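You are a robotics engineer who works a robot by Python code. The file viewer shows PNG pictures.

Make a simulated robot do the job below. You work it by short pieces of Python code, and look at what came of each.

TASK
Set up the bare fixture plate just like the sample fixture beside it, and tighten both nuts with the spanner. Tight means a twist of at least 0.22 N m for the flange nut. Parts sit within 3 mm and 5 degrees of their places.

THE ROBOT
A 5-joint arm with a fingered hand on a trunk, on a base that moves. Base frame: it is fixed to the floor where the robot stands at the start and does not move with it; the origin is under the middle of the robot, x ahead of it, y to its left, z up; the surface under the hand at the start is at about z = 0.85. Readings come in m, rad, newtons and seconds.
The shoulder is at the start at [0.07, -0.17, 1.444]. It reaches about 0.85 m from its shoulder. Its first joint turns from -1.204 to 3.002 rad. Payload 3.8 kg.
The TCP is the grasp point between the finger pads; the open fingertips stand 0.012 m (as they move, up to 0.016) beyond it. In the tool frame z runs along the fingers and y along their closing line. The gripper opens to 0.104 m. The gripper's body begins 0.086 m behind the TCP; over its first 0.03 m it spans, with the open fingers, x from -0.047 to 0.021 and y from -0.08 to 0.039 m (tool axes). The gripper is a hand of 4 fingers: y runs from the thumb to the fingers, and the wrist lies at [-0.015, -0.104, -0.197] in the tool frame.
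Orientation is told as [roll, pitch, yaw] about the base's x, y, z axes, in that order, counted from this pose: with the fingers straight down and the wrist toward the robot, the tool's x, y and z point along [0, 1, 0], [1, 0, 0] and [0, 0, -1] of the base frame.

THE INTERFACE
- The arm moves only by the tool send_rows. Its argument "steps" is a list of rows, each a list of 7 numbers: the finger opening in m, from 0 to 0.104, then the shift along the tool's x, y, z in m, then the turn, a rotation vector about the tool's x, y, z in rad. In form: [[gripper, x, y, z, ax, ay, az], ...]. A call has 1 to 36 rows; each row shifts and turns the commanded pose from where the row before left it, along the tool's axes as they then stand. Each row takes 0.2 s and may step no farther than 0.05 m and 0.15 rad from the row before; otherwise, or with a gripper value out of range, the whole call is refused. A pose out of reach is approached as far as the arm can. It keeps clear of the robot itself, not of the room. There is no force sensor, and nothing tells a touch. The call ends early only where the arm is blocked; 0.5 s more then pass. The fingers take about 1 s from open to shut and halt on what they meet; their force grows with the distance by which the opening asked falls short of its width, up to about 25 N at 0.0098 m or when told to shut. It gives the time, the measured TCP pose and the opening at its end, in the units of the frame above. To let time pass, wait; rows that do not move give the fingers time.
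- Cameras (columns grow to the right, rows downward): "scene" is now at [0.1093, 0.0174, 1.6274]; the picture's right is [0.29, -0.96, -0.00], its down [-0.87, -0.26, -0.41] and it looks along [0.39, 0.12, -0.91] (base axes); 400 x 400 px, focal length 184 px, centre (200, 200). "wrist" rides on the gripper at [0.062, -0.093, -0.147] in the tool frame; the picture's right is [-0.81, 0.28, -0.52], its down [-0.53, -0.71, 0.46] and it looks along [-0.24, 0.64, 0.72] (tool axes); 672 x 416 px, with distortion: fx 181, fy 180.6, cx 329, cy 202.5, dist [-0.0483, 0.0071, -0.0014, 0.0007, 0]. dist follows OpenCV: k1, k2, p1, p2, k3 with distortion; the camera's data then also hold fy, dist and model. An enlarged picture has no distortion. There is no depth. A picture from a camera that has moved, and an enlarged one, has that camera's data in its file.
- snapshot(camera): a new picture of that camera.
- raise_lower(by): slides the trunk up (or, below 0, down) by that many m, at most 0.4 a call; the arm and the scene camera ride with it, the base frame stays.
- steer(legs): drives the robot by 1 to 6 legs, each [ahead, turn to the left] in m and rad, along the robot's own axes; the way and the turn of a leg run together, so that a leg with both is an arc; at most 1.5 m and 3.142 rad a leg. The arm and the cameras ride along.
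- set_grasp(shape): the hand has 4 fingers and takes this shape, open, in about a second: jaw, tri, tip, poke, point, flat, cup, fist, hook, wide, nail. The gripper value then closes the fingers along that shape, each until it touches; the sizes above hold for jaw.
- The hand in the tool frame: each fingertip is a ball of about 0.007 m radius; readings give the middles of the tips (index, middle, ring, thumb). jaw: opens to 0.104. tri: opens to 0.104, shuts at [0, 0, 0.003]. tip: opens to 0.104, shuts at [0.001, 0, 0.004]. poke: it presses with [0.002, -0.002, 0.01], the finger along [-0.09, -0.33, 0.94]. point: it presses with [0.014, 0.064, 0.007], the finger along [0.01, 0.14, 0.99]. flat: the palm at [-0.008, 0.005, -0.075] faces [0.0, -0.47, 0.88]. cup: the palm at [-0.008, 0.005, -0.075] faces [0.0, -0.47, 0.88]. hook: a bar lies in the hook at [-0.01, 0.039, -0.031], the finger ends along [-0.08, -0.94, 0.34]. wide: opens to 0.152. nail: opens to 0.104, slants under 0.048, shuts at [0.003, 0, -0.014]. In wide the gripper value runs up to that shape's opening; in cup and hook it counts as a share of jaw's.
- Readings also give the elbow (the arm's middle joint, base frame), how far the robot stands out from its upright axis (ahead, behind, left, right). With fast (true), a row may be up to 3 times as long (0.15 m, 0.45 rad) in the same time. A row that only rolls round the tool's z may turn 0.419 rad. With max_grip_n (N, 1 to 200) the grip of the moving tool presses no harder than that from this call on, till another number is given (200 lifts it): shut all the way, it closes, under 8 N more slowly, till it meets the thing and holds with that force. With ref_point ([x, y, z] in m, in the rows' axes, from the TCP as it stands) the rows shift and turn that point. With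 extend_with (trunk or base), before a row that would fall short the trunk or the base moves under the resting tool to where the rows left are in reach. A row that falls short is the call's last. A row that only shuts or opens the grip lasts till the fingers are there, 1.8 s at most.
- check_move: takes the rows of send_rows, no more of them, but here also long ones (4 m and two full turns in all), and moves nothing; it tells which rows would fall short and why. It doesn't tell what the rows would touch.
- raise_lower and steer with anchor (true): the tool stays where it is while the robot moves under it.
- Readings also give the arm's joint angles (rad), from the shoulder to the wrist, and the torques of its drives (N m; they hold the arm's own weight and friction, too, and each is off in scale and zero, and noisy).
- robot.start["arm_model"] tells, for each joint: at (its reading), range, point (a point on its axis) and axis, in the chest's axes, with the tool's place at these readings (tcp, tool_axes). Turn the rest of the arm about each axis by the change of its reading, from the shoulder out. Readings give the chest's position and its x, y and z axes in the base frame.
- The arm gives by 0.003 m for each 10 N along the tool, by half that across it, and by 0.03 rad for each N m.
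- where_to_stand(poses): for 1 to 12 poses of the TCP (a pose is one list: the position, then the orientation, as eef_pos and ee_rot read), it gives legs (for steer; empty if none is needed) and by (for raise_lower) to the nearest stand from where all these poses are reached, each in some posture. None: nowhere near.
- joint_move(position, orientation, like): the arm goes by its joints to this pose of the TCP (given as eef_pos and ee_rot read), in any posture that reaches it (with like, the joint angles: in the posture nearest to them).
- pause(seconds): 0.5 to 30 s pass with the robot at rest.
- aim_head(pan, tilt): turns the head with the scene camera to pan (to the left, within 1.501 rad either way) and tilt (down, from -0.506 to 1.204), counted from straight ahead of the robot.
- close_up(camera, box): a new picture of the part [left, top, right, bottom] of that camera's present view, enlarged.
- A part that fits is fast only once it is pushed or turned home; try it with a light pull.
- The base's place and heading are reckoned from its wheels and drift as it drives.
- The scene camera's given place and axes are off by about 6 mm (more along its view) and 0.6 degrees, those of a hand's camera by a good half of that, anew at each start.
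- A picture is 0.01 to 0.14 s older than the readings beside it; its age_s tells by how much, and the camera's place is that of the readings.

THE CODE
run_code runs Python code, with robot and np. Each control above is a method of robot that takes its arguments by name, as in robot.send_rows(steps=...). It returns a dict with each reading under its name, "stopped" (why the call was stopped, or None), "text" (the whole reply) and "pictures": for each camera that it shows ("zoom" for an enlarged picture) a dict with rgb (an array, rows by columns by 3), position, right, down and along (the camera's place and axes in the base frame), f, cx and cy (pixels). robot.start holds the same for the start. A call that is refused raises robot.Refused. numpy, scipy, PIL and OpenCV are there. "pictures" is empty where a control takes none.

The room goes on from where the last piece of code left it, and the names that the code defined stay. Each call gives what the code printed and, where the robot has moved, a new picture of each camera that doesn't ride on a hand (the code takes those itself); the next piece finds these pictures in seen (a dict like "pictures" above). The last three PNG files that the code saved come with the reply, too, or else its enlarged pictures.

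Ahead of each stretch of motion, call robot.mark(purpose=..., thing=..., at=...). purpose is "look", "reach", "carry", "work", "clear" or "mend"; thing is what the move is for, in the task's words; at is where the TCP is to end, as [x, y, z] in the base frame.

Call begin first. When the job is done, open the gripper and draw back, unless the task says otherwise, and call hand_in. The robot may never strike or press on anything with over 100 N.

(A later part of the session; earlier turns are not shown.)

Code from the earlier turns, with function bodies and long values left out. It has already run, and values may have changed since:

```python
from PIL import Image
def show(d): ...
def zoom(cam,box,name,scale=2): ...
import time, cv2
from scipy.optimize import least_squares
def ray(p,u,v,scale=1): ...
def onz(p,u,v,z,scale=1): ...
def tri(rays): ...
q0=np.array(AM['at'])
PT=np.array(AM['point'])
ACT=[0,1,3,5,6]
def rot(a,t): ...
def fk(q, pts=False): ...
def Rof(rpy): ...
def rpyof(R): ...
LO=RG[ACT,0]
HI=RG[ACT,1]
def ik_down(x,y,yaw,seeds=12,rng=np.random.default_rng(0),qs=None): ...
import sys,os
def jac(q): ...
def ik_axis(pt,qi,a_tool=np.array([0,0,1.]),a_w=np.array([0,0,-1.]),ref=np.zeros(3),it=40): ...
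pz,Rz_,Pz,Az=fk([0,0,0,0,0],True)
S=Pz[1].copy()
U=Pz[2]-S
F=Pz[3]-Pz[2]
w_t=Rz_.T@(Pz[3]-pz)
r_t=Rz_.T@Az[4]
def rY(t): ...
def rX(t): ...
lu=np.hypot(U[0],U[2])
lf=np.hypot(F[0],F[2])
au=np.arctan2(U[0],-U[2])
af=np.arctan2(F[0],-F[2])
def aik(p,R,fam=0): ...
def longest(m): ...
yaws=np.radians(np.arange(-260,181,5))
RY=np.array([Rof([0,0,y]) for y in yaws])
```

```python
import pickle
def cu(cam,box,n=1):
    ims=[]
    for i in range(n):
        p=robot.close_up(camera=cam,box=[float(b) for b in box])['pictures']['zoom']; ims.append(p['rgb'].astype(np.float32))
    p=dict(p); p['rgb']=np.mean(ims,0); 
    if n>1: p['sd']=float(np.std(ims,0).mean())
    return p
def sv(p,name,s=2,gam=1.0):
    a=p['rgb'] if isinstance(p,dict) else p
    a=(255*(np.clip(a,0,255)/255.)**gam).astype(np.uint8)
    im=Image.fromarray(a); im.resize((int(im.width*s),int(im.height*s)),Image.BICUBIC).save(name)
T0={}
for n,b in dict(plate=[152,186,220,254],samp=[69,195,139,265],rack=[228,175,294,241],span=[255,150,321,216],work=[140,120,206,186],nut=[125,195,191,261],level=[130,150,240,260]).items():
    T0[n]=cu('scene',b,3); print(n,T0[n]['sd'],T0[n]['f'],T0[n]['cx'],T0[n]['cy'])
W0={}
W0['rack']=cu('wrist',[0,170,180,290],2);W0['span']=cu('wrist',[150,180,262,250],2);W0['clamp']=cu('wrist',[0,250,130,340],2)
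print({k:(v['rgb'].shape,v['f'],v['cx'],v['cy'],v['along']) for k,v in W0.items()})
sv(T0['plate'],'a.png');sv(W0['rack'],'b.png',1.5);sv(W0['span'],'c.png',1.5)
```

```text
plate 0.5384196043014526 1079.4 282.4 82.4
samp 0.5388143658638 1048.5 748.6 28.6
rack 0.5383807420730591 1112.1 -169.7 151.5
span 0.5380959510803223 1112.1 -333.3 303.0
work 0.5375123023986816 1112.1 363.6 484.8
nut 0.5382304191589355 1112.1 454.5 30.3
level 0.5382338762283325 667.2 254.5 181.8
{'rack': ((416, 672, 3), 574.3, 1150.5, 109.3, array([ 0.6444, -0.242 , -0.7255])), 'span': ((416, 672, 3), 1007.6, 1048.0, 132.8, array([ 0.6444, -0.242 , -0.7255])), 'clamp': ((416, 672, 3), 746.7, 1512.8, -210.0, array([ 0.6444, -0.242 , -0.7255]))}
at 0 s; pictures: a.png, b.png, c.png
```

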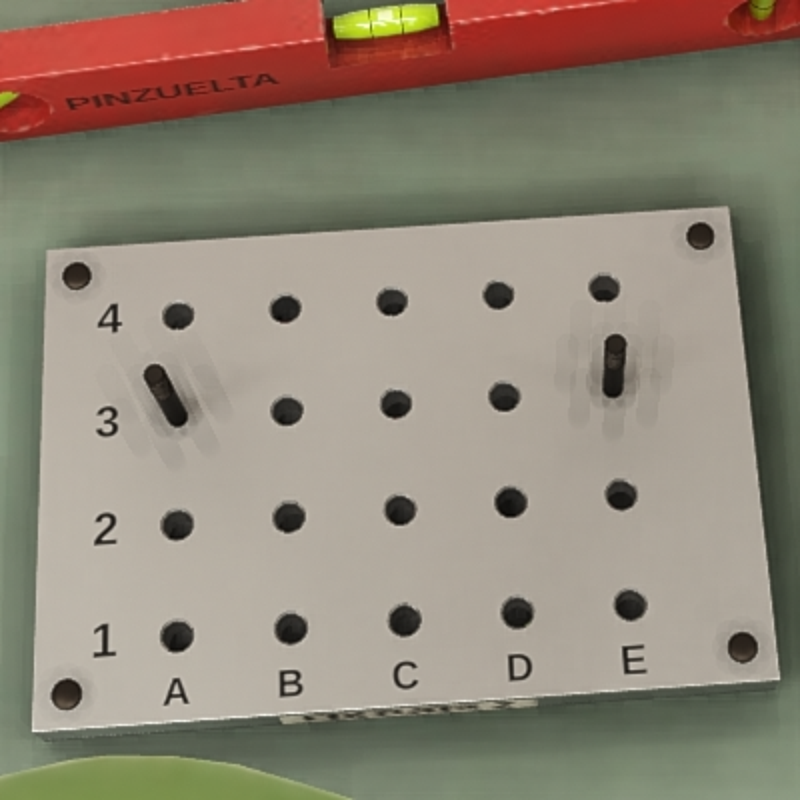

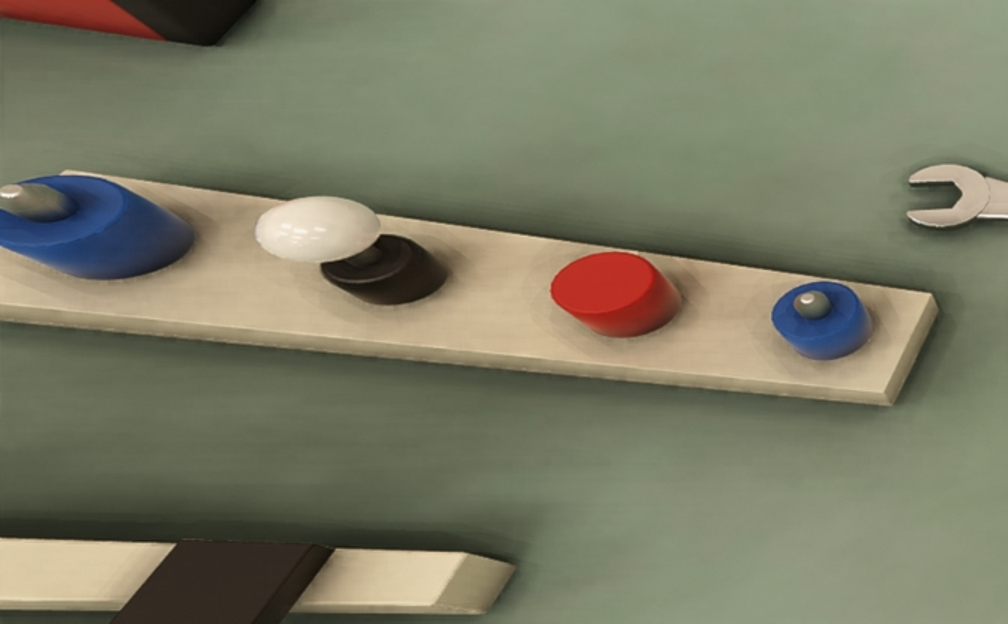

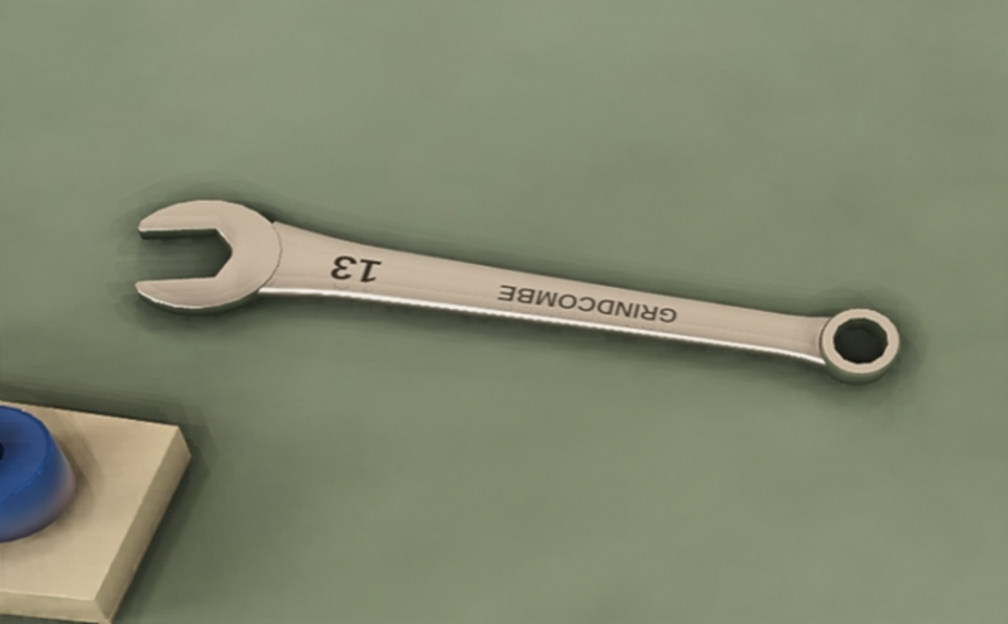

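```python
from scipy.ndimage import map_coordinates,gaussian_filter
def camR(p):
    M=np.array([p['right'],p['down'],p['along']],float).T
    u,s,vt=np.linalg.svd(M);return u@vt
def proj(p,X):
    X=np.asarray(X,float); c=(X-np.array(p['position']))@camR(p)
    x=c[...,0]/c[...,2];y=c[...,1]/c[...,2]
    if p.get('dist') is not None:
        k1,k2,p1,p2,k3=p['dist'];r2=x*x+y*y;k=1+k1*r2+k2*r2*r2+k3*r2**3
        x,y=x*k+2*p1*x*y+p2*(r2+2*x*x),y*k+p1*(r2+2*y*y)+2*p2*x*y
    return np.stack([p['f']*x+p['cx'],p.get('fy',p['f'])*y+p['cy']],-1)
def samp(img,uv):
    if img.ndim==3: return np.stack([samp(img[...,c],uv) for c in range(3)],-1)
    return map_coordinates(img.astype(np.float32),[uv[...,1]-0.5,uv[...,0]-0.5],order=1,mode='constant',cval=0)
def rz(t): return rot([0,0,1],t)
def ortho(p,c,ang,w,h,res):
    # picture up = direction ang, right = ang-90deg
    e1=np.array([np.cos(ang),np.sin(ang),0]);e2=np.array([np.sin(ang),-np.cos(ang),0])
    j,i=np.meshgrid((np.arange(int(w/res))+.5)*res-w/2,h/2-(np.arange(int(h/res))+.5)*res)
    X=np.array(c)+i[...,None]*e1+j[...,None]*e2
    uv=proj(p,X).astype(np.float32)-0.5
    return cv2.remap(np.asarray(p['rgb'],np.float32),uv[...,0],uv[...,1],cv2.INTER_CUBIC)
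def circ(c,r,n=48,R=np.eye(3),a0=0,a1=2*np.pi):
    t=np.linspace(a0,a1,n,endpoint=False);return np.array(c)+r*(np.stack([np.cos(t),np.sin(t),0*t],-1)@R.T)
def hole_fit(p,c,r,span=0.0025,it=3,R=np.eye(3)):
    """dark hole on a light top: returns centre (on plane through c) and radius"""
    g=np.asarray(p['rgb'],np.float32).mean(-1);c=np.array(c,float)
    t=np.linspace(0,2*np.pi,60,endpoint=False);d=np.stack([np.cos(t),np.sin(t),0*t],-1)@R.T
    for k in range(it):
        s=np.linspace(r-span,r+span,61)
        uv=proj(p,c+d[:,None,:]*s[None,:,None])
        if uv.min()<1 or uv[...,0].max()>g.shape[1]-1 or uv[...,1].max()>g.shape[0]-1: return None
        v=samp(g,uv); hi=np.median(v[:,-8:],1)
        rr=[]
        for a in range(len(t)):
            dv=np.gradient(gaussian_filter(v[a],1.5)); m=np.argmax(dv[3:-3])+3
            lo_,hi_=max(m-5,0),min(m+6,61);w=np.clip(dv[lo_:hi_]-0.3*dv[m],0,None)
            rr.append((w*s[lo_:hi_]).sum()/max(w.sum(),1e-9))
        rr=np.array(rr);A=np.stack([np.cos(t),np.sin(t),1+0*t],-1)
        f=least_squares(lambda x:(A@x-rr)*1e3,[0,0,r],loss='cauchy',f_scale=0.15)
        c=c+R@np.array([f.x[0],f.x[1],0]);r=f.x[2];span=max(span*0.7,0.0012)
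    return c,r,np.median(np.abs(f.fun))
HOLES={a+str(j+1):np.array([(j-1.5)*0.04,(2-i)*0.04,0]) for i,a in enumerate('ABCDE') for j in range(4)}
def planar_fit(A,B,scale=False):
    A=np.array(A)[:,:2];B=np.array(B)[:,:2];a=A-A.mean(0);b=B-B.mean(0)
    th=np.arctan2((a[:,0]*b[:,1]-a[:,1]*b[:,0]).sum(),(a*b).sum());R=rz(th)[:2,:2]
    s=((a@R.T)*b).sum()/(a*a).sum() if scale else 1
    t=B.mean(0)-s*R@A.mean(0);return t,th,s,B-(s*A@R.T+t)
ang=np.radians(20.7)
for name,c0,hs in (('plate',[0.3053,0.1405,0.865],[h for h in HOLES if h not in('A3','E3')]),('samp',[0.185,0.459,0.865],['A1','B1','C1','D1','E2','E4'])):
    out=[hole_fit(T0[name],c0+rz(ang)@HOLES[h],0.0055) for h in hs]
    t,th,s,res=planar_fit([HOLES[h] for h in hs],[o[0] for o in out],True)
    print(name,t,np.degrees(th),s,np.abs(res).max(),np.mean([o[1] for o in out]),'z for 40mm',1.6274-(1.6274-0.865)/s)
sv(ortho(T0['samp'],[0.185,0.459,0.865],ang,0.28,0.22,0.0003),'a.png',1)
sv(ortho(T0['rack'],[0.48,-0.14,0.886],ang,0.26,0.22,0.0003),'b.png',1,0.7)
```

```text
plate [0.305 0.14 ] 20.720450079665653 1.000371684158679 0.000155217399015653 0.005476232463211661 z for 40mm 0.8652832667168255
samp [0.1848 0.4587] 20.76789485320106 1.0030032163760096 0.00033348582185295517 0.005580542884287296 z for 40mm 0.8672827964334378
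at 0 s; pictures: a.png, b.png
```

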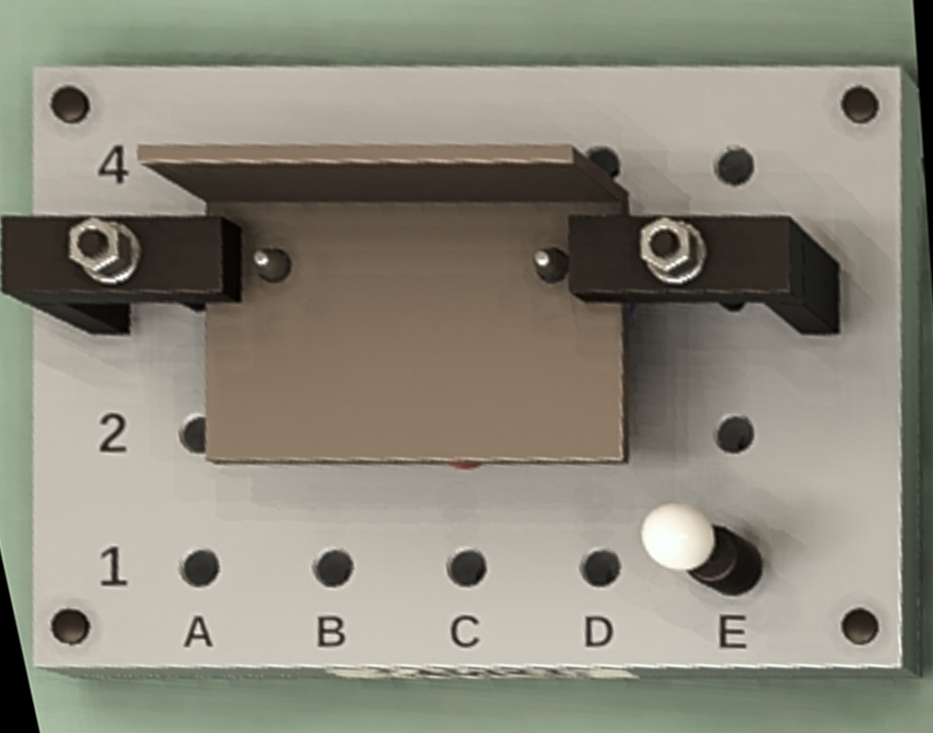

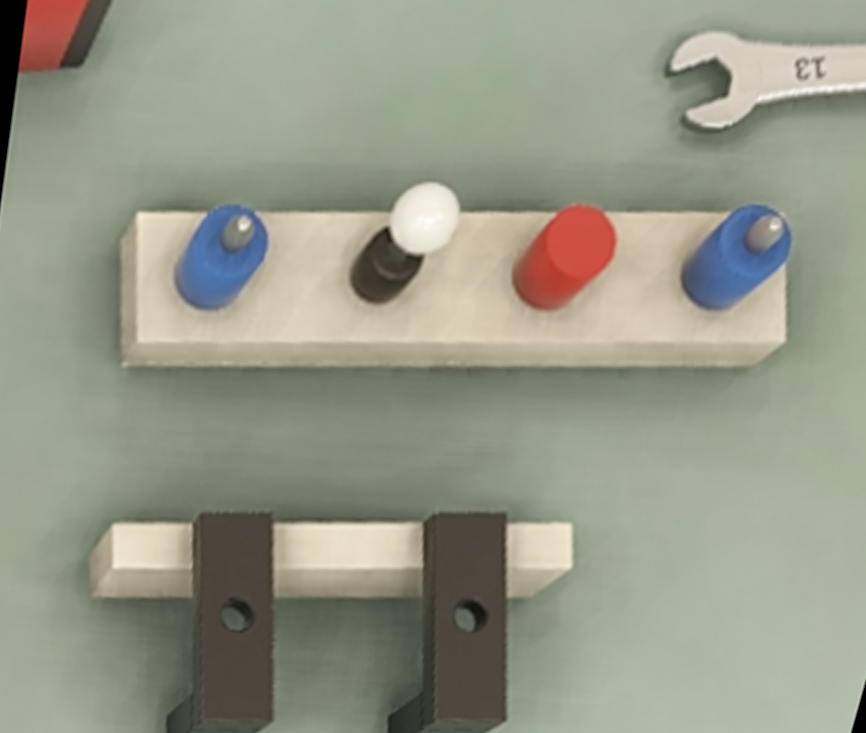

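```python
def scan(dist,rel,zt,fam,zc=np.arange(1.15,1.486,0.01),mg=0.06):
    # rel = tool yaw minus the direction from base centre to the target
    az=np.radians(np.arange(-85,15,1.0))
    Rr=np.array([Rof([0,0,a+rel]) for a in az])
    P=np.stack([dist*np.cos(az),dist*np.sin(az),0*az],-1)[None]+np.array([0,0,1.])*(zt-zc)[:,None,None]
    q,g,ok=aik(P,np.broadcast_to(Rr,(len(zc),)+Rr.shape),fam)
    m=np.minimum(q-LO,HI-q);m[...,2]=np.minimum(m[...,2],q[...,2]-0.45);m=m.min(-1)
    good=ok&(np.abs(g)<0.012)&(m>mg)
    if not good.any(): return None
    i,j=np.unravel_index(np.argmax(np.where(good,np.minimum(m,0.3)+0.2*zc[:,None],-9)),m.shape)
    return np.degrees(az[j]),zc[i],m[i,j],q[i,j]
for fam in (0,1):
    print('fam',fam,'cells: azimuth/chest z/margin')
    for rel in range(-180,180,15):
        s='%5d '%rel
        for d in (0.4,0.45,0.5,0.55,0.6,0.65,0.7,0.75,0.8):
            r=scan(d,np.radians(rel),0.91,fam)
            s+=' %4.0f/%.2f/%.2f'%r[:3] if r else '       --      '
        print(s)
```

```text
fam 0 cells: azimuth/chest z/margin
 -180        --         -5/1.46/0.12       --             --             --             --             --             --             --      
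 -165        --             --             --             --             --             --             --             --             --      
 -150        --             --             --             --             --             --             --             --             --      
 -135        --             --             --        -38/1.48/0.15  -39/1.42/0.08       --             --             --             --      
 -120        --             --             --        -44/1.48/0.09  -46/1.46/0.17  -48/1.40/0.12       --             --             --      
 -105        --             --             --        -49/1.48/0.09  -51/1.48/0.22  -52/1.43/0.19  -55/1.37/0.16  -61/1.27/0.08       --      
  -90        --             --             --        -53/1.48/0.14  -54/1.48/0.24  -56/1.47/0.33  -56/1.40/0.27  -59/1.32/0.22  -69/1.16/0.08
  -75   -65/1.48/0.08  -61/1.48/0.10  -58/1.48/0.15  -56/1.47/0.19  -56/1.48/0.31  -57/1.48/0.44  -58/1.45/0.30  -58/1.36/0.33  -62/1.25/0.27
  -60   -72/1.48/0.22  -66/1.48/0.23  -62/1.48/0.27  -59/1.48/0.33  -58/1.48/0.42  -58/1.48/0.53  -60/1.48/0.36  -58/1.41/0.33  -58/1.31/0.31
  -45   -82/1.48/0.31  -72/1.48/0.40  -65/1.48/0.43  -61/1.48/0.48  -59/1.48/0.55  -58/1.48/0.65  -58/1.48/0.51  -58/1.45/0.31  -56/1.36/0.31
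  -30   -76/1.38/0.15  -73/1.44/0.32  -71/1.48/0.47  -63/1.48/0.66  -59/1.48/0.72  -56/1.48/0.80  -56/1.48/0.61  -56/1.47/0.31  -51/1.38/0.32
  -15        --        -64/1.37/0.20  -69/1.44/0.32  -68/1.48/0.49  -57/1.48/0.85  -52/1.48/0.88  -50/1.48/0.63  -49/1.47/0.33  -43/1.38/0.30
    0        --        -57/1.34/0.11  -61/1.40/0.33  -66/1.46/0.40  -47/1.48/0.95  -40/1.48/0.81  -36/1.48/0.50  -32/1.43/0.33  -27/1.31/0.31
   15        --        -40/1.39/0.33  -44/1.48/0.74  -61/1.48/0.51  -69/1.48/0.38  -76/1.48/0.30  -83/1.48/0.30   -8/1.29/0.31       --      
   30   -43/1.48/0.57  -51/1.48/0.52  -57/1.48/0.47  -63/1.48/0.41  -68/1.48/0.37  -73/1.48/0.36  -81/1.48/0.37  -83/1.43/0.29  -82/1.36/0.19
   45   -55/1.48/0.35  -58/1.48/0.35  -61/1.48/0.35  -65/1.48/0.33  -69/1.48/0.34  -75/1.48/0.34  -82/1.47/0.32  -79/1.40/0.28  -75/1.32/0.22
   60   -61/1.48/0.23  -62/1.48/0.26  -65/1.48/0.25  -66/1.47/0.27  -72/1.48/0.30  -80/1.48/0.32  -79/1.43/0.30  -70/1.34/0.23       --      
   75   -66/1.48/0.14  -67/1.48/0.16  -69/1.48/0.18  -72/1.48/0.22  -78/1.48/0.25  -84/1.46/0.28  -81/1.40/0.25  -69/1.30/0.21       --      
   90   -50/1.37/0.07  -72/1.48/0.09  -72/1.47/0.11  -79/1.48/0.16  -82/1.46/0.18  -83/1.42/0.18  -72/1.34/0.18       --             --      
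  105        --             --             --        -83/1.46/0.07  -84/1.43/0.08  -80/1.38/0.10  -77/1.31/0.11       --             --      
  120        --             --             --             --             --             --             --             --             --      
  135        --             --             --             --             --             --             --             --             --      
  150        --             --             --             --             --             --             --             --             --      
  165     1/1.48/0.10       --             --             --             --             --             --             --             --      
fam 1 cells: azimuth/chest z/margin
 -180        --             --             --             --             --             --             --             --             --      
 -165        --             --             --             --             --             --             --             --             --      
 -150        --             --             --             --             --             --             --             --             --      
 -135        --             --             --             --             --             --             --             --             --      
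 -120        --             --             --             --             --             --             --             --             --      
 -105        --             --             --             --             --             --             --             --             --      
  -90        --             --             --             --             --             --             --             --             --      
  -75        --             --             --             --             --             --             --             --             --      
  -60        --             --             --             --             --             --             --             --             --      
  -45        --             --             --             --             --             --             --             --             --      
  -30        --             --             --             --             --             --             --             --             --      
  -15        --             --             --             --             --             --             --             --             --      
    0        --             --             --             --             --             --             --             --             --      
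   15        --             --             --             --             --             --             --             --             --      
   30        --             --        -46/1.31/0.18  -35/1.26/0.18  -34/1.25/0.18  -35/1.24/0.19  -37/1.23/0.17  -63/1.34/0.14  -41/1.17/0.12
   45        --        -39/1.27/0.09  -38/1.27/0.25  -33/1.23/0.31  -35/1.23/0.30  -36/1.21/0.31  -37/1.19/0.28  -40/1.16/0.28  -46/1.15/0.22
   60        --        -38/1.28/0.19  -36/1.26/0.31  -36/1.25/0.31  -40/1.26/0.30  -40/1.23/0.31  -44/1.22/0.30  -45/1.17/0.29  -58/1.20/0.23
   75        --        -38/1.29/0.23  -37/1.27/0.29  -38/1.26/0.31  -40/1.25/0.30  -39/1.19/0.37  -46/1.21/0.31  -50/1.17/0.31  -63/1.16/0.13
   90   -36/1.28/0.21  -32/1.23/0.31  -33/1.22/0.37  -35/1.21/0.38  -41/1.24/0.30  -44/1.22/0.30  -47/1.18/0.31  -54/1.15/0.29       --      
  105   -33/1.25/0.26  -33/1.23/0.34  -36/1.24/0.31  -38/1.23/0.30  -40/1.20/0.33  -43/1.17/0.33  -49/1.16/0.26  -63/1.15/0.09       --      
  120   -33/1.24/0.27  -34/1.23/0.30  -35/1.21/0.31  -37/1.19/0.32  -39/1.16/0.32  -44/1.15/0.28  -58/1.20/0.14       --             --      
  135   -35/1.25/0.22  -35/1.23/0.23  -37/1.23/0.22  -38/1.20/0.24  -40/1.15/0.26  -46/1.16/0.17  -57/1.15/0.09       --             --      
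  150   -36/1.26/0.14  -37/1.26/0.13  -37/1.23/0.15  -38/1.20/0.15  -40/1.16/0.17  -46/1.15/0.10       --             --             --      
  165        --             --             --             --             --             --             --             --             --
at 0 s; pictures: none, as the robot has not moved
```

```python
def margin(q):
    m=np.minimum(q-LO,HI-q); return m.min(-1)
# reversed hand: chest-relative places with exact fingers-down
for z in (-0.50,-0.52,-0.54,-0.56):
  for psi in (150,160,165,170,-170,-160,-150):
    xs=np.arange(0.3,0.6,0.005);ys=np.arange(-0.4,0.15,0.002)
    X,Y=np.meshgrid(xs,ys);P=np.stack([X,Y,0*X+z],-1)
    q,g,ok=aik(P,np.broadcast_to(Rof([0,0,np.radians(psi)]),X.shape+(3,3)))
    m=np.minimum(margin(q),q[...,2]-0.3);good=ok&(np.abs(g)<0.006)
    if good.any():
        k=np.unravel_index(np.argmax(np.where(good,m,-9)),m.shape)
        print(z,psi,P[k],q[k].round(2),round(m[k],2),'d %.3f az %.0f'%(np.hypot(*P[k][:2]),np.degrees(np.arctan2(P[k][1],P[k][0]))),'xrange',X[good].min().round(3),X[good].max().round(3))
yaws=np.radians(np.arange(-160,61,2.5));RY=np.array([Rof([0,0,y]) for y in yaws])
for d in (0.44,0.46,0.48,0.50,0.52,0.54):
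    res=[]
    for az in np.radians(np.arange(-70,-45,0.5)):
        zs=np.arange(-0.57,-0.44,0.005)
        P=np.stack([np.full_like(zs,d*np.cos(az)),np.full_like(zs,d*np.sin(az)),zs],-1)[:,None,:]+np.zeros((1,len(yaws),3))
        q,g,ok=aik(P,np.broadcast_to(RY,(len(zs),)+RY.shape),0);ok&=margin(q)>0.05
        n=48
        for k,z in enumerate(zs):
            G=np.where(ok[k],np.abs(g[k]),9);w=np.lib.stride_tricks.sliding_window_view(G,n+1).max(1);i=w.argmin()
            res.append((round(np.degrees(w[i]),1),round(np.degrees(az),1),round(z,3),np.degrees(yaws[i]).round()))
    res.sort();print(d,[tuple(map(float,r)) for r in res[:3]])
```

```text
-0.5 170 [ 0.445  0.046 -0.5  ] [ 0.67 -0.38  0.69 -1.98 -2.64] 0.02 d 0.447 az 6 xrange 0.44 0.445
-0.52 165 [ 0.42   0.048 -0.52 ] [ 0.55 -0.38  0.83 -1.98 -2.58] 0.02 d 0.423 az 7 xrange 0.415 0.42
-0.52 170 [ 0.44  0.03 -0.52] [ 0.65 -0.35  0.68 -1.95 -2.67] 0.06 d 0.441 az 4 xrange 0.435 0.44
-0.52 -170 [ 0.445 -0.4   -0.52 ] [ 0.65  0.35  0.67 -1.94  2.67] 0.06 d 0.598 az -42 xrange 0.445 0.445
-0.54 160 [ 0.39   0.046 -0.54 ] [ 0.42 -0.38  0.98 -1.98 -2.53] 0.02 d 0.393 az 7 xrange 0.385 0.39
-0.54 165 [ 0.41   0.032 -0.54 ] [ 0.51 -0.35  0.85 -1.96 -2.61] 0.05 d 0.411 az 4 xrange 0.405 0.41
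-0.54 170 [ 0.43   0.016 -0.54 ] [ 0.6  -0.32  0.7  -1.92 -2.7 ] 0.08 d 0.430 az 2 xrange 0.425 0.43
-0.54 -170 [ 0.435 -0.4   -0.54 ] [ 0.63  0.34  0.63 -1.88  2.67] 0.12 d 0.591 az -43 xrange 0.43 0.435
-0.56 150 [ 0.32   0.036 -0.56 ] [ 0.13 -0.39  1.32 -1.99 -2.46] 0.01 d 0.322 az 6 xrange 0.31 0.33
-0.56 160 [ 0.375  0.03  -0.56 ] [ 0.36 -0.35  1.01 -1.96 -2.57] 0.05 d 0.376 az 5 xrange 0.365 0.385
-0.56 165 [ 0.4    0.018 -0.56 ] [ 0.47 -0.32  0.85 -1.92 -2.64] 0.08 d 0.400 az 3 xrange 0.385 0.4
-0.56 170 [ 0.42  -0.002 -0.56 ] [ 0.56 -0.29  0.71 -1.9  -2.73] 0.11 d 0.420 az -0 xrange 0.405 0.42
-0.56 -170 [ 0.425 -0.4   -0.56 ] [ 0.63  0.34  0.57 -1.81  2.68] 0.19 d 0.584 az -43 xrange 0.415 0.43
-0.56 -160 [ 0.385 -0.4   -0.56 ] [ 0.36  0.36  1.   -1.95  2.56] 0.06 d 0.555 az -46 xrange 0.375 0.385
-0.56 -150 [ 0.335 -0.4   -0.56 ] [ 0.13  0.39  1.32 -1.99  2.46] 0.01 d 0.522 az -50 xrange 0.325 0.335
0.44 [(11.7, -61.5, -0.52, -120.0), (11.7, -60.5, -0.515, -118.0), (11.7, -59.5, -0.51, -115.0)]
0.46 [(8.3, -59.5, -0.51, -118.0), (8.4, -58.5, -0.505, -115.0), (8.5, -60.0, -0.515, -120.0)]
0.48 [(5.7, -58.5, -0.51, -118.0), (5.9, -59.0, -0.515, -120.0), (5.9, -57.0, -0.5, -112.0)]
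0.5 [(3.4, -58.5, -0.515, -123.0), (3.5, -58.0, -0.51, -120.0), (3.5, -57.0, -0.505, -118.0)]
0.52 [(1.1, -56.5, -0.5, -112.0), (1.5, -57.0, -0.505, -115.0), (1.6, -56.5, -0.505, -118.0)]
0.54 [(3.3, -57.0, -0.5, -110.0), (3.3, -56.5, -0.5, -118.0), (3.5, -57.0, -0.505, -118.0)]
at 0 s; pictures: none, as the robot has not moved
```

```python
def RyT(t): return rot([0,1,0],t)
def search(target,psi,tau,fam,us,vs,zcs=np.arange(1.12,1.481,0.02),hs=np.radians(np.arange(-40,100,1.0)),gt=0.01):
    best=[]
    Rw=Rof([0,0,psi])@RyT(tau)
    RH=np.array([rz(-h) for h in hs]);Rr=RH@Rw
    for u in us:
        for v in vs:
            P=(RH@np.array([target[0]-u,target[1]-v,0]))[None]+np.array([0,0,1.])*(target[2]-zcs)[:,None,None]
            q,g,ok=aik(P,np.broadcast_to(Rr,(len(zcs),)+Rr.shape),fam)
            m=np.minimum(margin(q),q[...,2]-0.3);good=ok&(np.abs(g)<gt)
            if good.any():
                k=np.unravel_index(np.argmax(np.where(good,m,-9)),m.shape)
                best.append((round(float(m[k]),2),round(u,3),round(v,3),round(np.degrees(hs[k[1]])),round(zcs[k[0]],2),q[k].round(2).tolist()))
    best.sort(reverse=True);return best
for fam in (0,1):
    for tau in (-40,-30,-20,-10,0,10,20,30,40):
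        b=search([0.041,0,0.916],np.pi,np.radians(tau),fam,np.arange(-0.50,-0.33,0.02),np.arange(-0.15,0.151,0.05))
        print(fam,tau,[tuple(float(x) if not isinstance(x,list) else x for x in a) for a in b[:2]])
```

```text
0 -40 [(0.03, -0.5, -0.15, 88.0, 1.38, [-1.12, 1.28, 1.1, 1.18, -0.4]), (0.02, -0.46, -0.15, 81.0, 1.38, [-1.13, 1.4, 1.35, 0.97, -0.4])]
0 -30 []
0 -20 [(0.08, -0.38, 0.15, -22.0, 1.44, [0.77, -0.3, 0.43, -1.92, 2.92]), (0.03, -0.34, 0.15, -19.0, 1.48, [0.55, -0.24, 0.72, -1.98, 2.9])]
0 -10 [(0.06, -0.36, -0.05, 1.0, 1.48, [0.51, -0.34, 0.76, -1.89, -2.92]), (0.04, -0.34, -0.05, 3.0, 1.48, [0.4, -0.34, 0.95, -1.97, -2.92])]
0 0 [(0.15, -0.42, 0.0, 5.0, 1.46, [0.73, -0.23, 0.49, -1.86, -2.85]), (0.14, -0.4, 0.0, 6.0, 1.48, [0.63, -0.22, 0.6, -1.87, -2.85])]
0 10 [(0.18, -0.4, -0.05, 16.0, 1.48, [0.69, -0.19, 0.48, -1.83, -2.63]), (0.16, -0.42, 0.0, 15.0, 1.48, [0.69, -0.12, 0.49, -1.85, -2.71])]
0 20 [(0.16, -0.34, -0.15, 29.0, 1.48, [0.66, -0.23, 0.47, -1.85, -2.31]), (0.15, -0.46, 0.1, 23.0, 1.48, [0.69, 0.14, 0.45, -1.86, -2.75])]
0 30 [(0.12, -0.46, 0.1, 31.0, 1.48, [0.64, 0.22, 0.45, -1.89, -2.63]), (0.1, -0.4, -0.05, 33.0, 1.48, [0.68, -0.01, 0.41, -1.9, -2.37])]
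0 40 [(0.08, -0.44, 0.05, 40.0, 1.48, [0.62, 0.23, 0.39, -1.92, -2.43]), (0.08, -0.48, 0.15, 38.0, 1.46, [0.59, 0.38, 0.44, -1.93, -2.6])]
1 -40 [(0.46, -0.5, -0.15, 52.0, 1.14, [-0.69, 2.08, 1.59, 1.12, 0.06]), (0.45, -0.42, -0.15, 49.0, 1.16, [-0.68, 2.11, 1.91, 0.85, 0.05])]
1 -30 [(0.36, -0.5, -0.15, 52.0, 1.16, [-0.79, 2.21, 1.56, 1.12, 0.14]), (0.35, -0.42, -0.15, 51.0, 1.2, [-0.8, 2.2, 1.87, 0.81, 0.12])]
1 -20 [(0.25, -0.46, -0.15, 52.0, 1.2, [-0.88, 2.32, 1.68, 0.97, 0.24]), (0.24, -0.38, -0.15, 52.0, 1.22, [-0.86, 2.33, 1.98, 0.68, 0.26])]
1 -10 [(0.17, -0.34, -0.15, 56.0, 1.26, [-0.98, 2.4, 2.04, 0.54, 0.38]), (0.16, -0.38, -0.15, 55.0, 1.26, [-1.0, 2.4, 1.9, 0.68, 0.36])]
1 0 [(0.08, -0.36, -0.15, 58.0, 1.28, [-1.07, 2.47, 1.89, 0.66, 0.5]), (0.06, -0.38, -0.15, 57.0, 1.28, [-1.09, 2.49, 1.82, 0.73, 0.49])]
1 10 []
1 20 []
1 30 []
1 40 []
at 0 s; pictures: none, as the robot has not moved
```

```python
BENCH=dict(o=np.array([0.305,0.140,0.]),a=np.radians(20.72))
def b2w(x): return BENCH['o']+rz(BENCH['a'])@np.array(x,float)
def w2b(x): return rz(-BENCH['a'])@(np.array(x,float)-BENCH['o'])
print(w2b([0,0,0]),w2b([0.5274,-0.167,0.8887]))
base=np.array([-0.421,-0.016,0]);h=np.radians(12)
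for n,t in dict(pin2=(0.099,-0.418),red=(0.099,-0.366),ball=(0.099,-0.314),pin1=(0.099,-0.262),B3=(0.02,0.04),D3=(0.02,-0.04),C2=(-0.02,0),E1=(-0.06,-0.08)).items():
    for z in (0.885,0.95,1.0):
        p_=rz(-h)@(np.array([*t,0])-base)+[0,0,z-1.4433]
        q,ok=ik_axis(p_,[0,0.05,1.5,-0.8,0]);print(n,z,p_.round(3),q.round(2),ok,round(np.degrees(rpyof(fk(q)[1])[2]+h)))
print(robot.check_move(steps=[[0.1,0,0,0,0,0,0]])['text'])
import inspect
print([m for m in dir(robot) if not m.startswith('_')])
```

```text
[-0.3348 -0.023   0.    ] [ 0.0994 -0.3658  0.8887]
pin2 0.885 [ 0.425 -0.501 -0.558] [-0.01  0.6   1.33 -1.07  1.21] True -52
pin2 0.95 [ 0.425 -0.501 -0.493] [ 0.05  0.64  1.51 -1.46  1.42] True -70
pin2 1.0 [ 0.425 -0.501 -0.443] [ 0.15  0.65  1.56 -1.75  1.58] True -85
red 0.885 [ 0.436 -0.45  -0.558] [-0.05  0.54  1.45 -1.02  1.03] True -39
red 0.95 [ 0.436 -0.45  -0.493] [-0.03  0.6   1.65 -1.35  1.21] True -51
red 1.0 [ 0.436 -0.45  -0.443] [ 0.04  0.62  1.75 -1.62  1.32] True -62
ball 0.885 [ 0.447 -0.4   -0.558] [-0.07  0.47  1.52 -0.99  0.85] True -29
ball 0.95 [ 0.447 -0.4   -0.493] [-0.06  0.53  1.74 -1.28  0.99] True -37
ball 1.0 [ 0.447 -0.4   -0.443] [-0.01  0.56  1.87 -1.51  1.09] True -44
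pin1 0.885 [ 0.457 -0.349 -0.558] [-0.07  0.39  1.57 -0.97  0.67] True -19
pin1 0.95 [ 0.457 -0.349 -0.493] [-0.06  0.44  1.79 -1.23  0.78] True -25
pin1 1.0 [ 0.457 -0.349 -0.443] [-0.02  0.47  1.93 -1.44  0.85] True -30
B3 0.885 [ 0.443 -0.037 -0.558] [-0.1  -0.25  1.67 -0.96 -0.43] True 30
B3 0.95 [ 0.443 -0.037 -0.493] [-0.1  -0.29  1.89 -1.2  -0.49] True 34
B3 1.0 [ 0.443 -0.037 -0.443] [-0.06 -0.32  2.02 -1.39 -0.54] True 37
D3 0.885 [ 0.426 -0.115 -0.558] [-0.18 -0.09  1.77 -0.95 -0.15] True 18
D3 0.95 [ 0.426 -0.115 -0.493] [-0.17 -0.11  1.99 -1.18 -0.17] True 19
D3 1.0 [ 0.426 -0.115 -0.443] [-0.13 -0.12  2.14 -1.37 -0.19] True 20
C2 0.885 [ 0.396 -0.068 -0.558] [-0.26 -0.21  1.82 -0.94 -0.35] True 25
C2 0.95 [ 0.396 -0.068 -0.493] [-0.25 -0.25  2.04 -1.18 -0.41] True 28
C2 1.0 [ 0.396 -0.068 -0.443] [-0.21 -0.28  2.19 -1.37 -0.46] True 30
E1 0.885 [ 0.34  -0.138 -0.558] [-0.43 -0.05  1.97 -0.89 -0.07] True 14
E1 0.95 [ 0.34  -0.138 -0.493] [-0.44 -0.06  2.2  -1.11 -0.09] True 15
E1 1.0 [ 0.34  -0.138 -0.443] [-0.41 -0.07  2.36 -1.3  -0.1 ] True 15
every row is in reach
fingertips at the last pose, as now bent (base frame): [[0.626, -0.431, 1.15], [0.627, -0.448, 1.149], [0.627, -0.465, 1.153], [0.509, -0.437, 1.151]]
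['Refused', 'start']
at 0 s; pictures: scene
```

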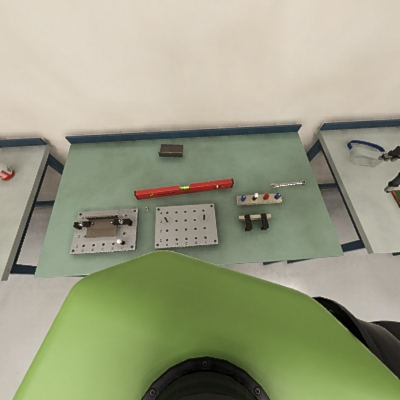

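```python
LOG=[]
def upd(r):
    global ST
    ST={k:v for k,v in r.items() if k not in('pictures','text')};LOG.append(ST);return r
def brief(r):
    print('t',r['time'],'stopped',r['stopped'],'pos',r['eef_pos'],'rot',r['ee_rot'],'open',r['opening'],'q',[r['joint angles'][i] for i in ACT],'chest',r['chest position'],'base',r['robot x, y, heading'])
robot.mark(purpose='reach',thing='blue locating pin',at=b2w([0.099,-0.418,0.885]).round(3).tolist())
r=upd(robot.steer(legs=[[-0.088,0.571]]));print(r['text'])
r=upd(robot.set_grasp(shape='tri'));print(r['text'])
w1=robot.snapshot(camera='wrist')['pictures']['wrist'];sv(w1,'a.png')
```

```text
time: 2.4
eef_pos: [0.6335, -0.0753, 1.1543]
ee_rot: [0.001, 0.0, 0.581]
opening: 0.1037
shape: jaw
fingertips: [[0.0063, 0.0588, 0.0031], [-0.0108, 0.059, 0.0038], [-0.0279, 0.0588, -0.0004], [-0.0002, -0.059, 0.0016]]
joint angles: [-0.925, 2.313, 0.0, 1.524, 0.0, 0.047, 2.313]
joint torques: [12.28, 7.38, 0.42, -3.59, -0.1, -0.46, 0.09]
elbow: [0.3776, -0.2228, 1.5593]
trunk travel left (down, up): [-0.896, 0.044]
robot x, y, heading: [-0.0824, -0.0228, 0.576]
stands out: [0.644, 0.272, 0.309, 0.509]
chest position: [-0.0805, -0.0234, 1.443]
chest axes: [[0.8362, 0.5485, 0.0], [-0.5485, 0.8362, -0.0001], [-0.0001, 0.0001, 1.0]]
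head pan, tilt: [0.293, 1.152]
time: 3.3
eef_pos: [0.6338, -0.0757, 1.1541]
ee_rot: [0.001, 0.0, 0.581]
opening: 0.1018
shape: tri
fingertips: [[0.0095, 0.0577, 0.0031], [-0.0097, 0.0596, 0.0042], [-0.0248, -0.0072, -0.0501], [-0.0002, -0.059, 0.0016]]
joint angles: [-0.925, 2.313, 0.0, 1.524, 0.0, 0.047, 2.313]
joint torques: [12.21, 6.93, 0.64, -3.54, -0.1, -0.41, 0.06]
elbow: [0.3776, -0.2228, 1.5593]
trunk travel left (down, up): [-0.896, 0.044]
robot x, y, heading: [-0.0824, -0.0228, 0.576]
stands out: [0.644, 0.272, 0.309, 0.51]
chest position: [-0.0801, -0.0239, 1.443]
chest axes: [[0.8362, 0.5484, 0.0], [-0.5484, 0.8362, 0.0004], [0.0002, -0.0003, 1.0]]
head pan, tilt: [0.293, 1.152]
at 3 s; pictures: scene, a.png
```

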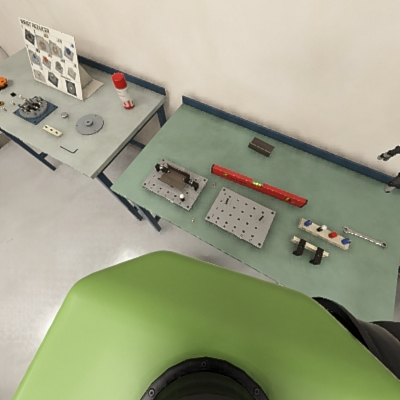

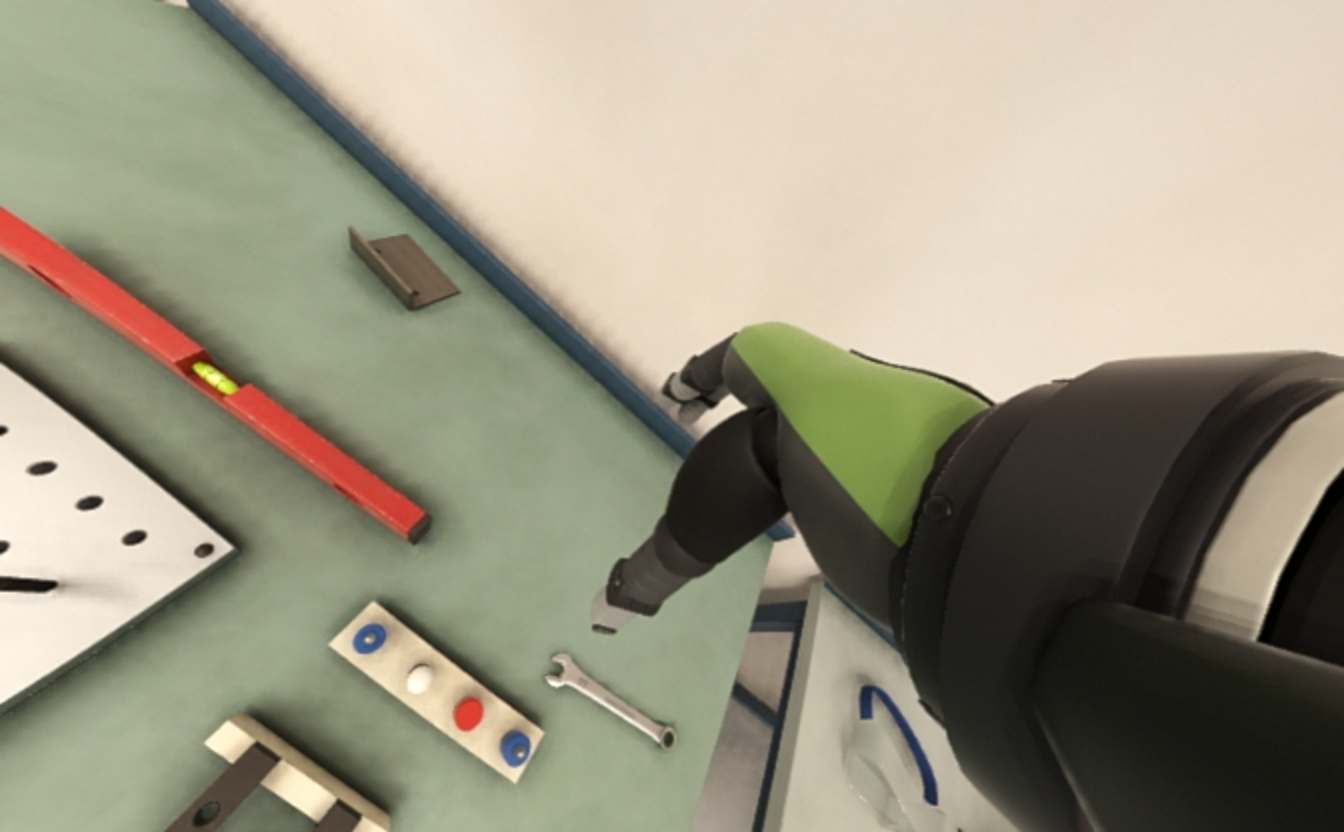

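```python
def full(cam): 
    p=dict(robot.snapshot(camera=cam)['pictures'][cam]);p['rgb']=p['rgb'].astype(np.float32);return p
def tile(cam,fp,X,rad=0.02,n=1,zmax=6):
    H,Wd=fp['rgb'].shape[:2]
    X=np.atleast_2d(X);pts=np.concatenate([X+rad*np.array(d) for d in [(1,0,0),(-1,0,0),(0,1,0),(0,-1,0),(0,0,1),(0,0,-1)]])
    uv=proj(fp,pts);lo=uv.min(0);hi=uv.max(0);c=(lo+hi)/2
    s=min(max((hi[0]-lo[0])/Wd,(hi[1]-lo[1])/H,1/zmax),1);w,h=s*Wd,s*H
    l=np.clip(c[0]-w/2,0,Wd-w);t=np.clip(c[1]-h/2,0,H-h)
    return cu(cam,[l,t,l+w,t+h],n)
def mosaic(ims,name,cols=2,s=1,gam=1.0):
    ims=[(i['rgb'] if isinstance(i,dict) else i) for i in ims]
    H=max(i.shape[0] for i in ims);Wd=max(i.shape[1] for i in ims);rows=(len(ims)+cols-1)//cols
    M=np.zeros((rows*H,cols*Wd,3),np.float32)
    for k,i in enumerate(ims): M[k//cols*H:k//cols*H+i.shape[0],k%cols*Wd:k%cols*Wd+i.shape[1]]=i
    sv(M,name,s,gam)
OBJ=dict(plate=([0,0,0.865],0.125),samp=([0,0.34,0.88],0.13),rackR=([0.099,-0.392,0.885],0.05),rackL=([0.099,-0.288,0.885],0.05),clamps=([-0.01,-0.30,0.885],0.06),span=([0.175,-0.485,0.85],0.09),work=([0.405,0.06,0.86],0.075),nut1=([0.089,0.172,0.853],0.02),nut2=([-0.11,0.173,0.853],0.02))
fs=full('scene');fw=full('wrist')
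T1={n:tile('scene',fs,b2w(c),r_,2) for n,(c,r_) in OBJ.items()}
W1={n:tile('wrist',fw,b2w(OBJ[n][0]),OBJ[n][1],2) for n in ('rackR','rackL','clamps','span','work')}
W1['plate']=tile('wrist',fw,b2w([0.05,-0.06,0.865]),0.06,2)
mosaic(list(T1.values()),'a.png',3);mosaic(list(W1.values()),'b.png',2)
```

```text
at 3 s; pictures: a.png, b.png
```

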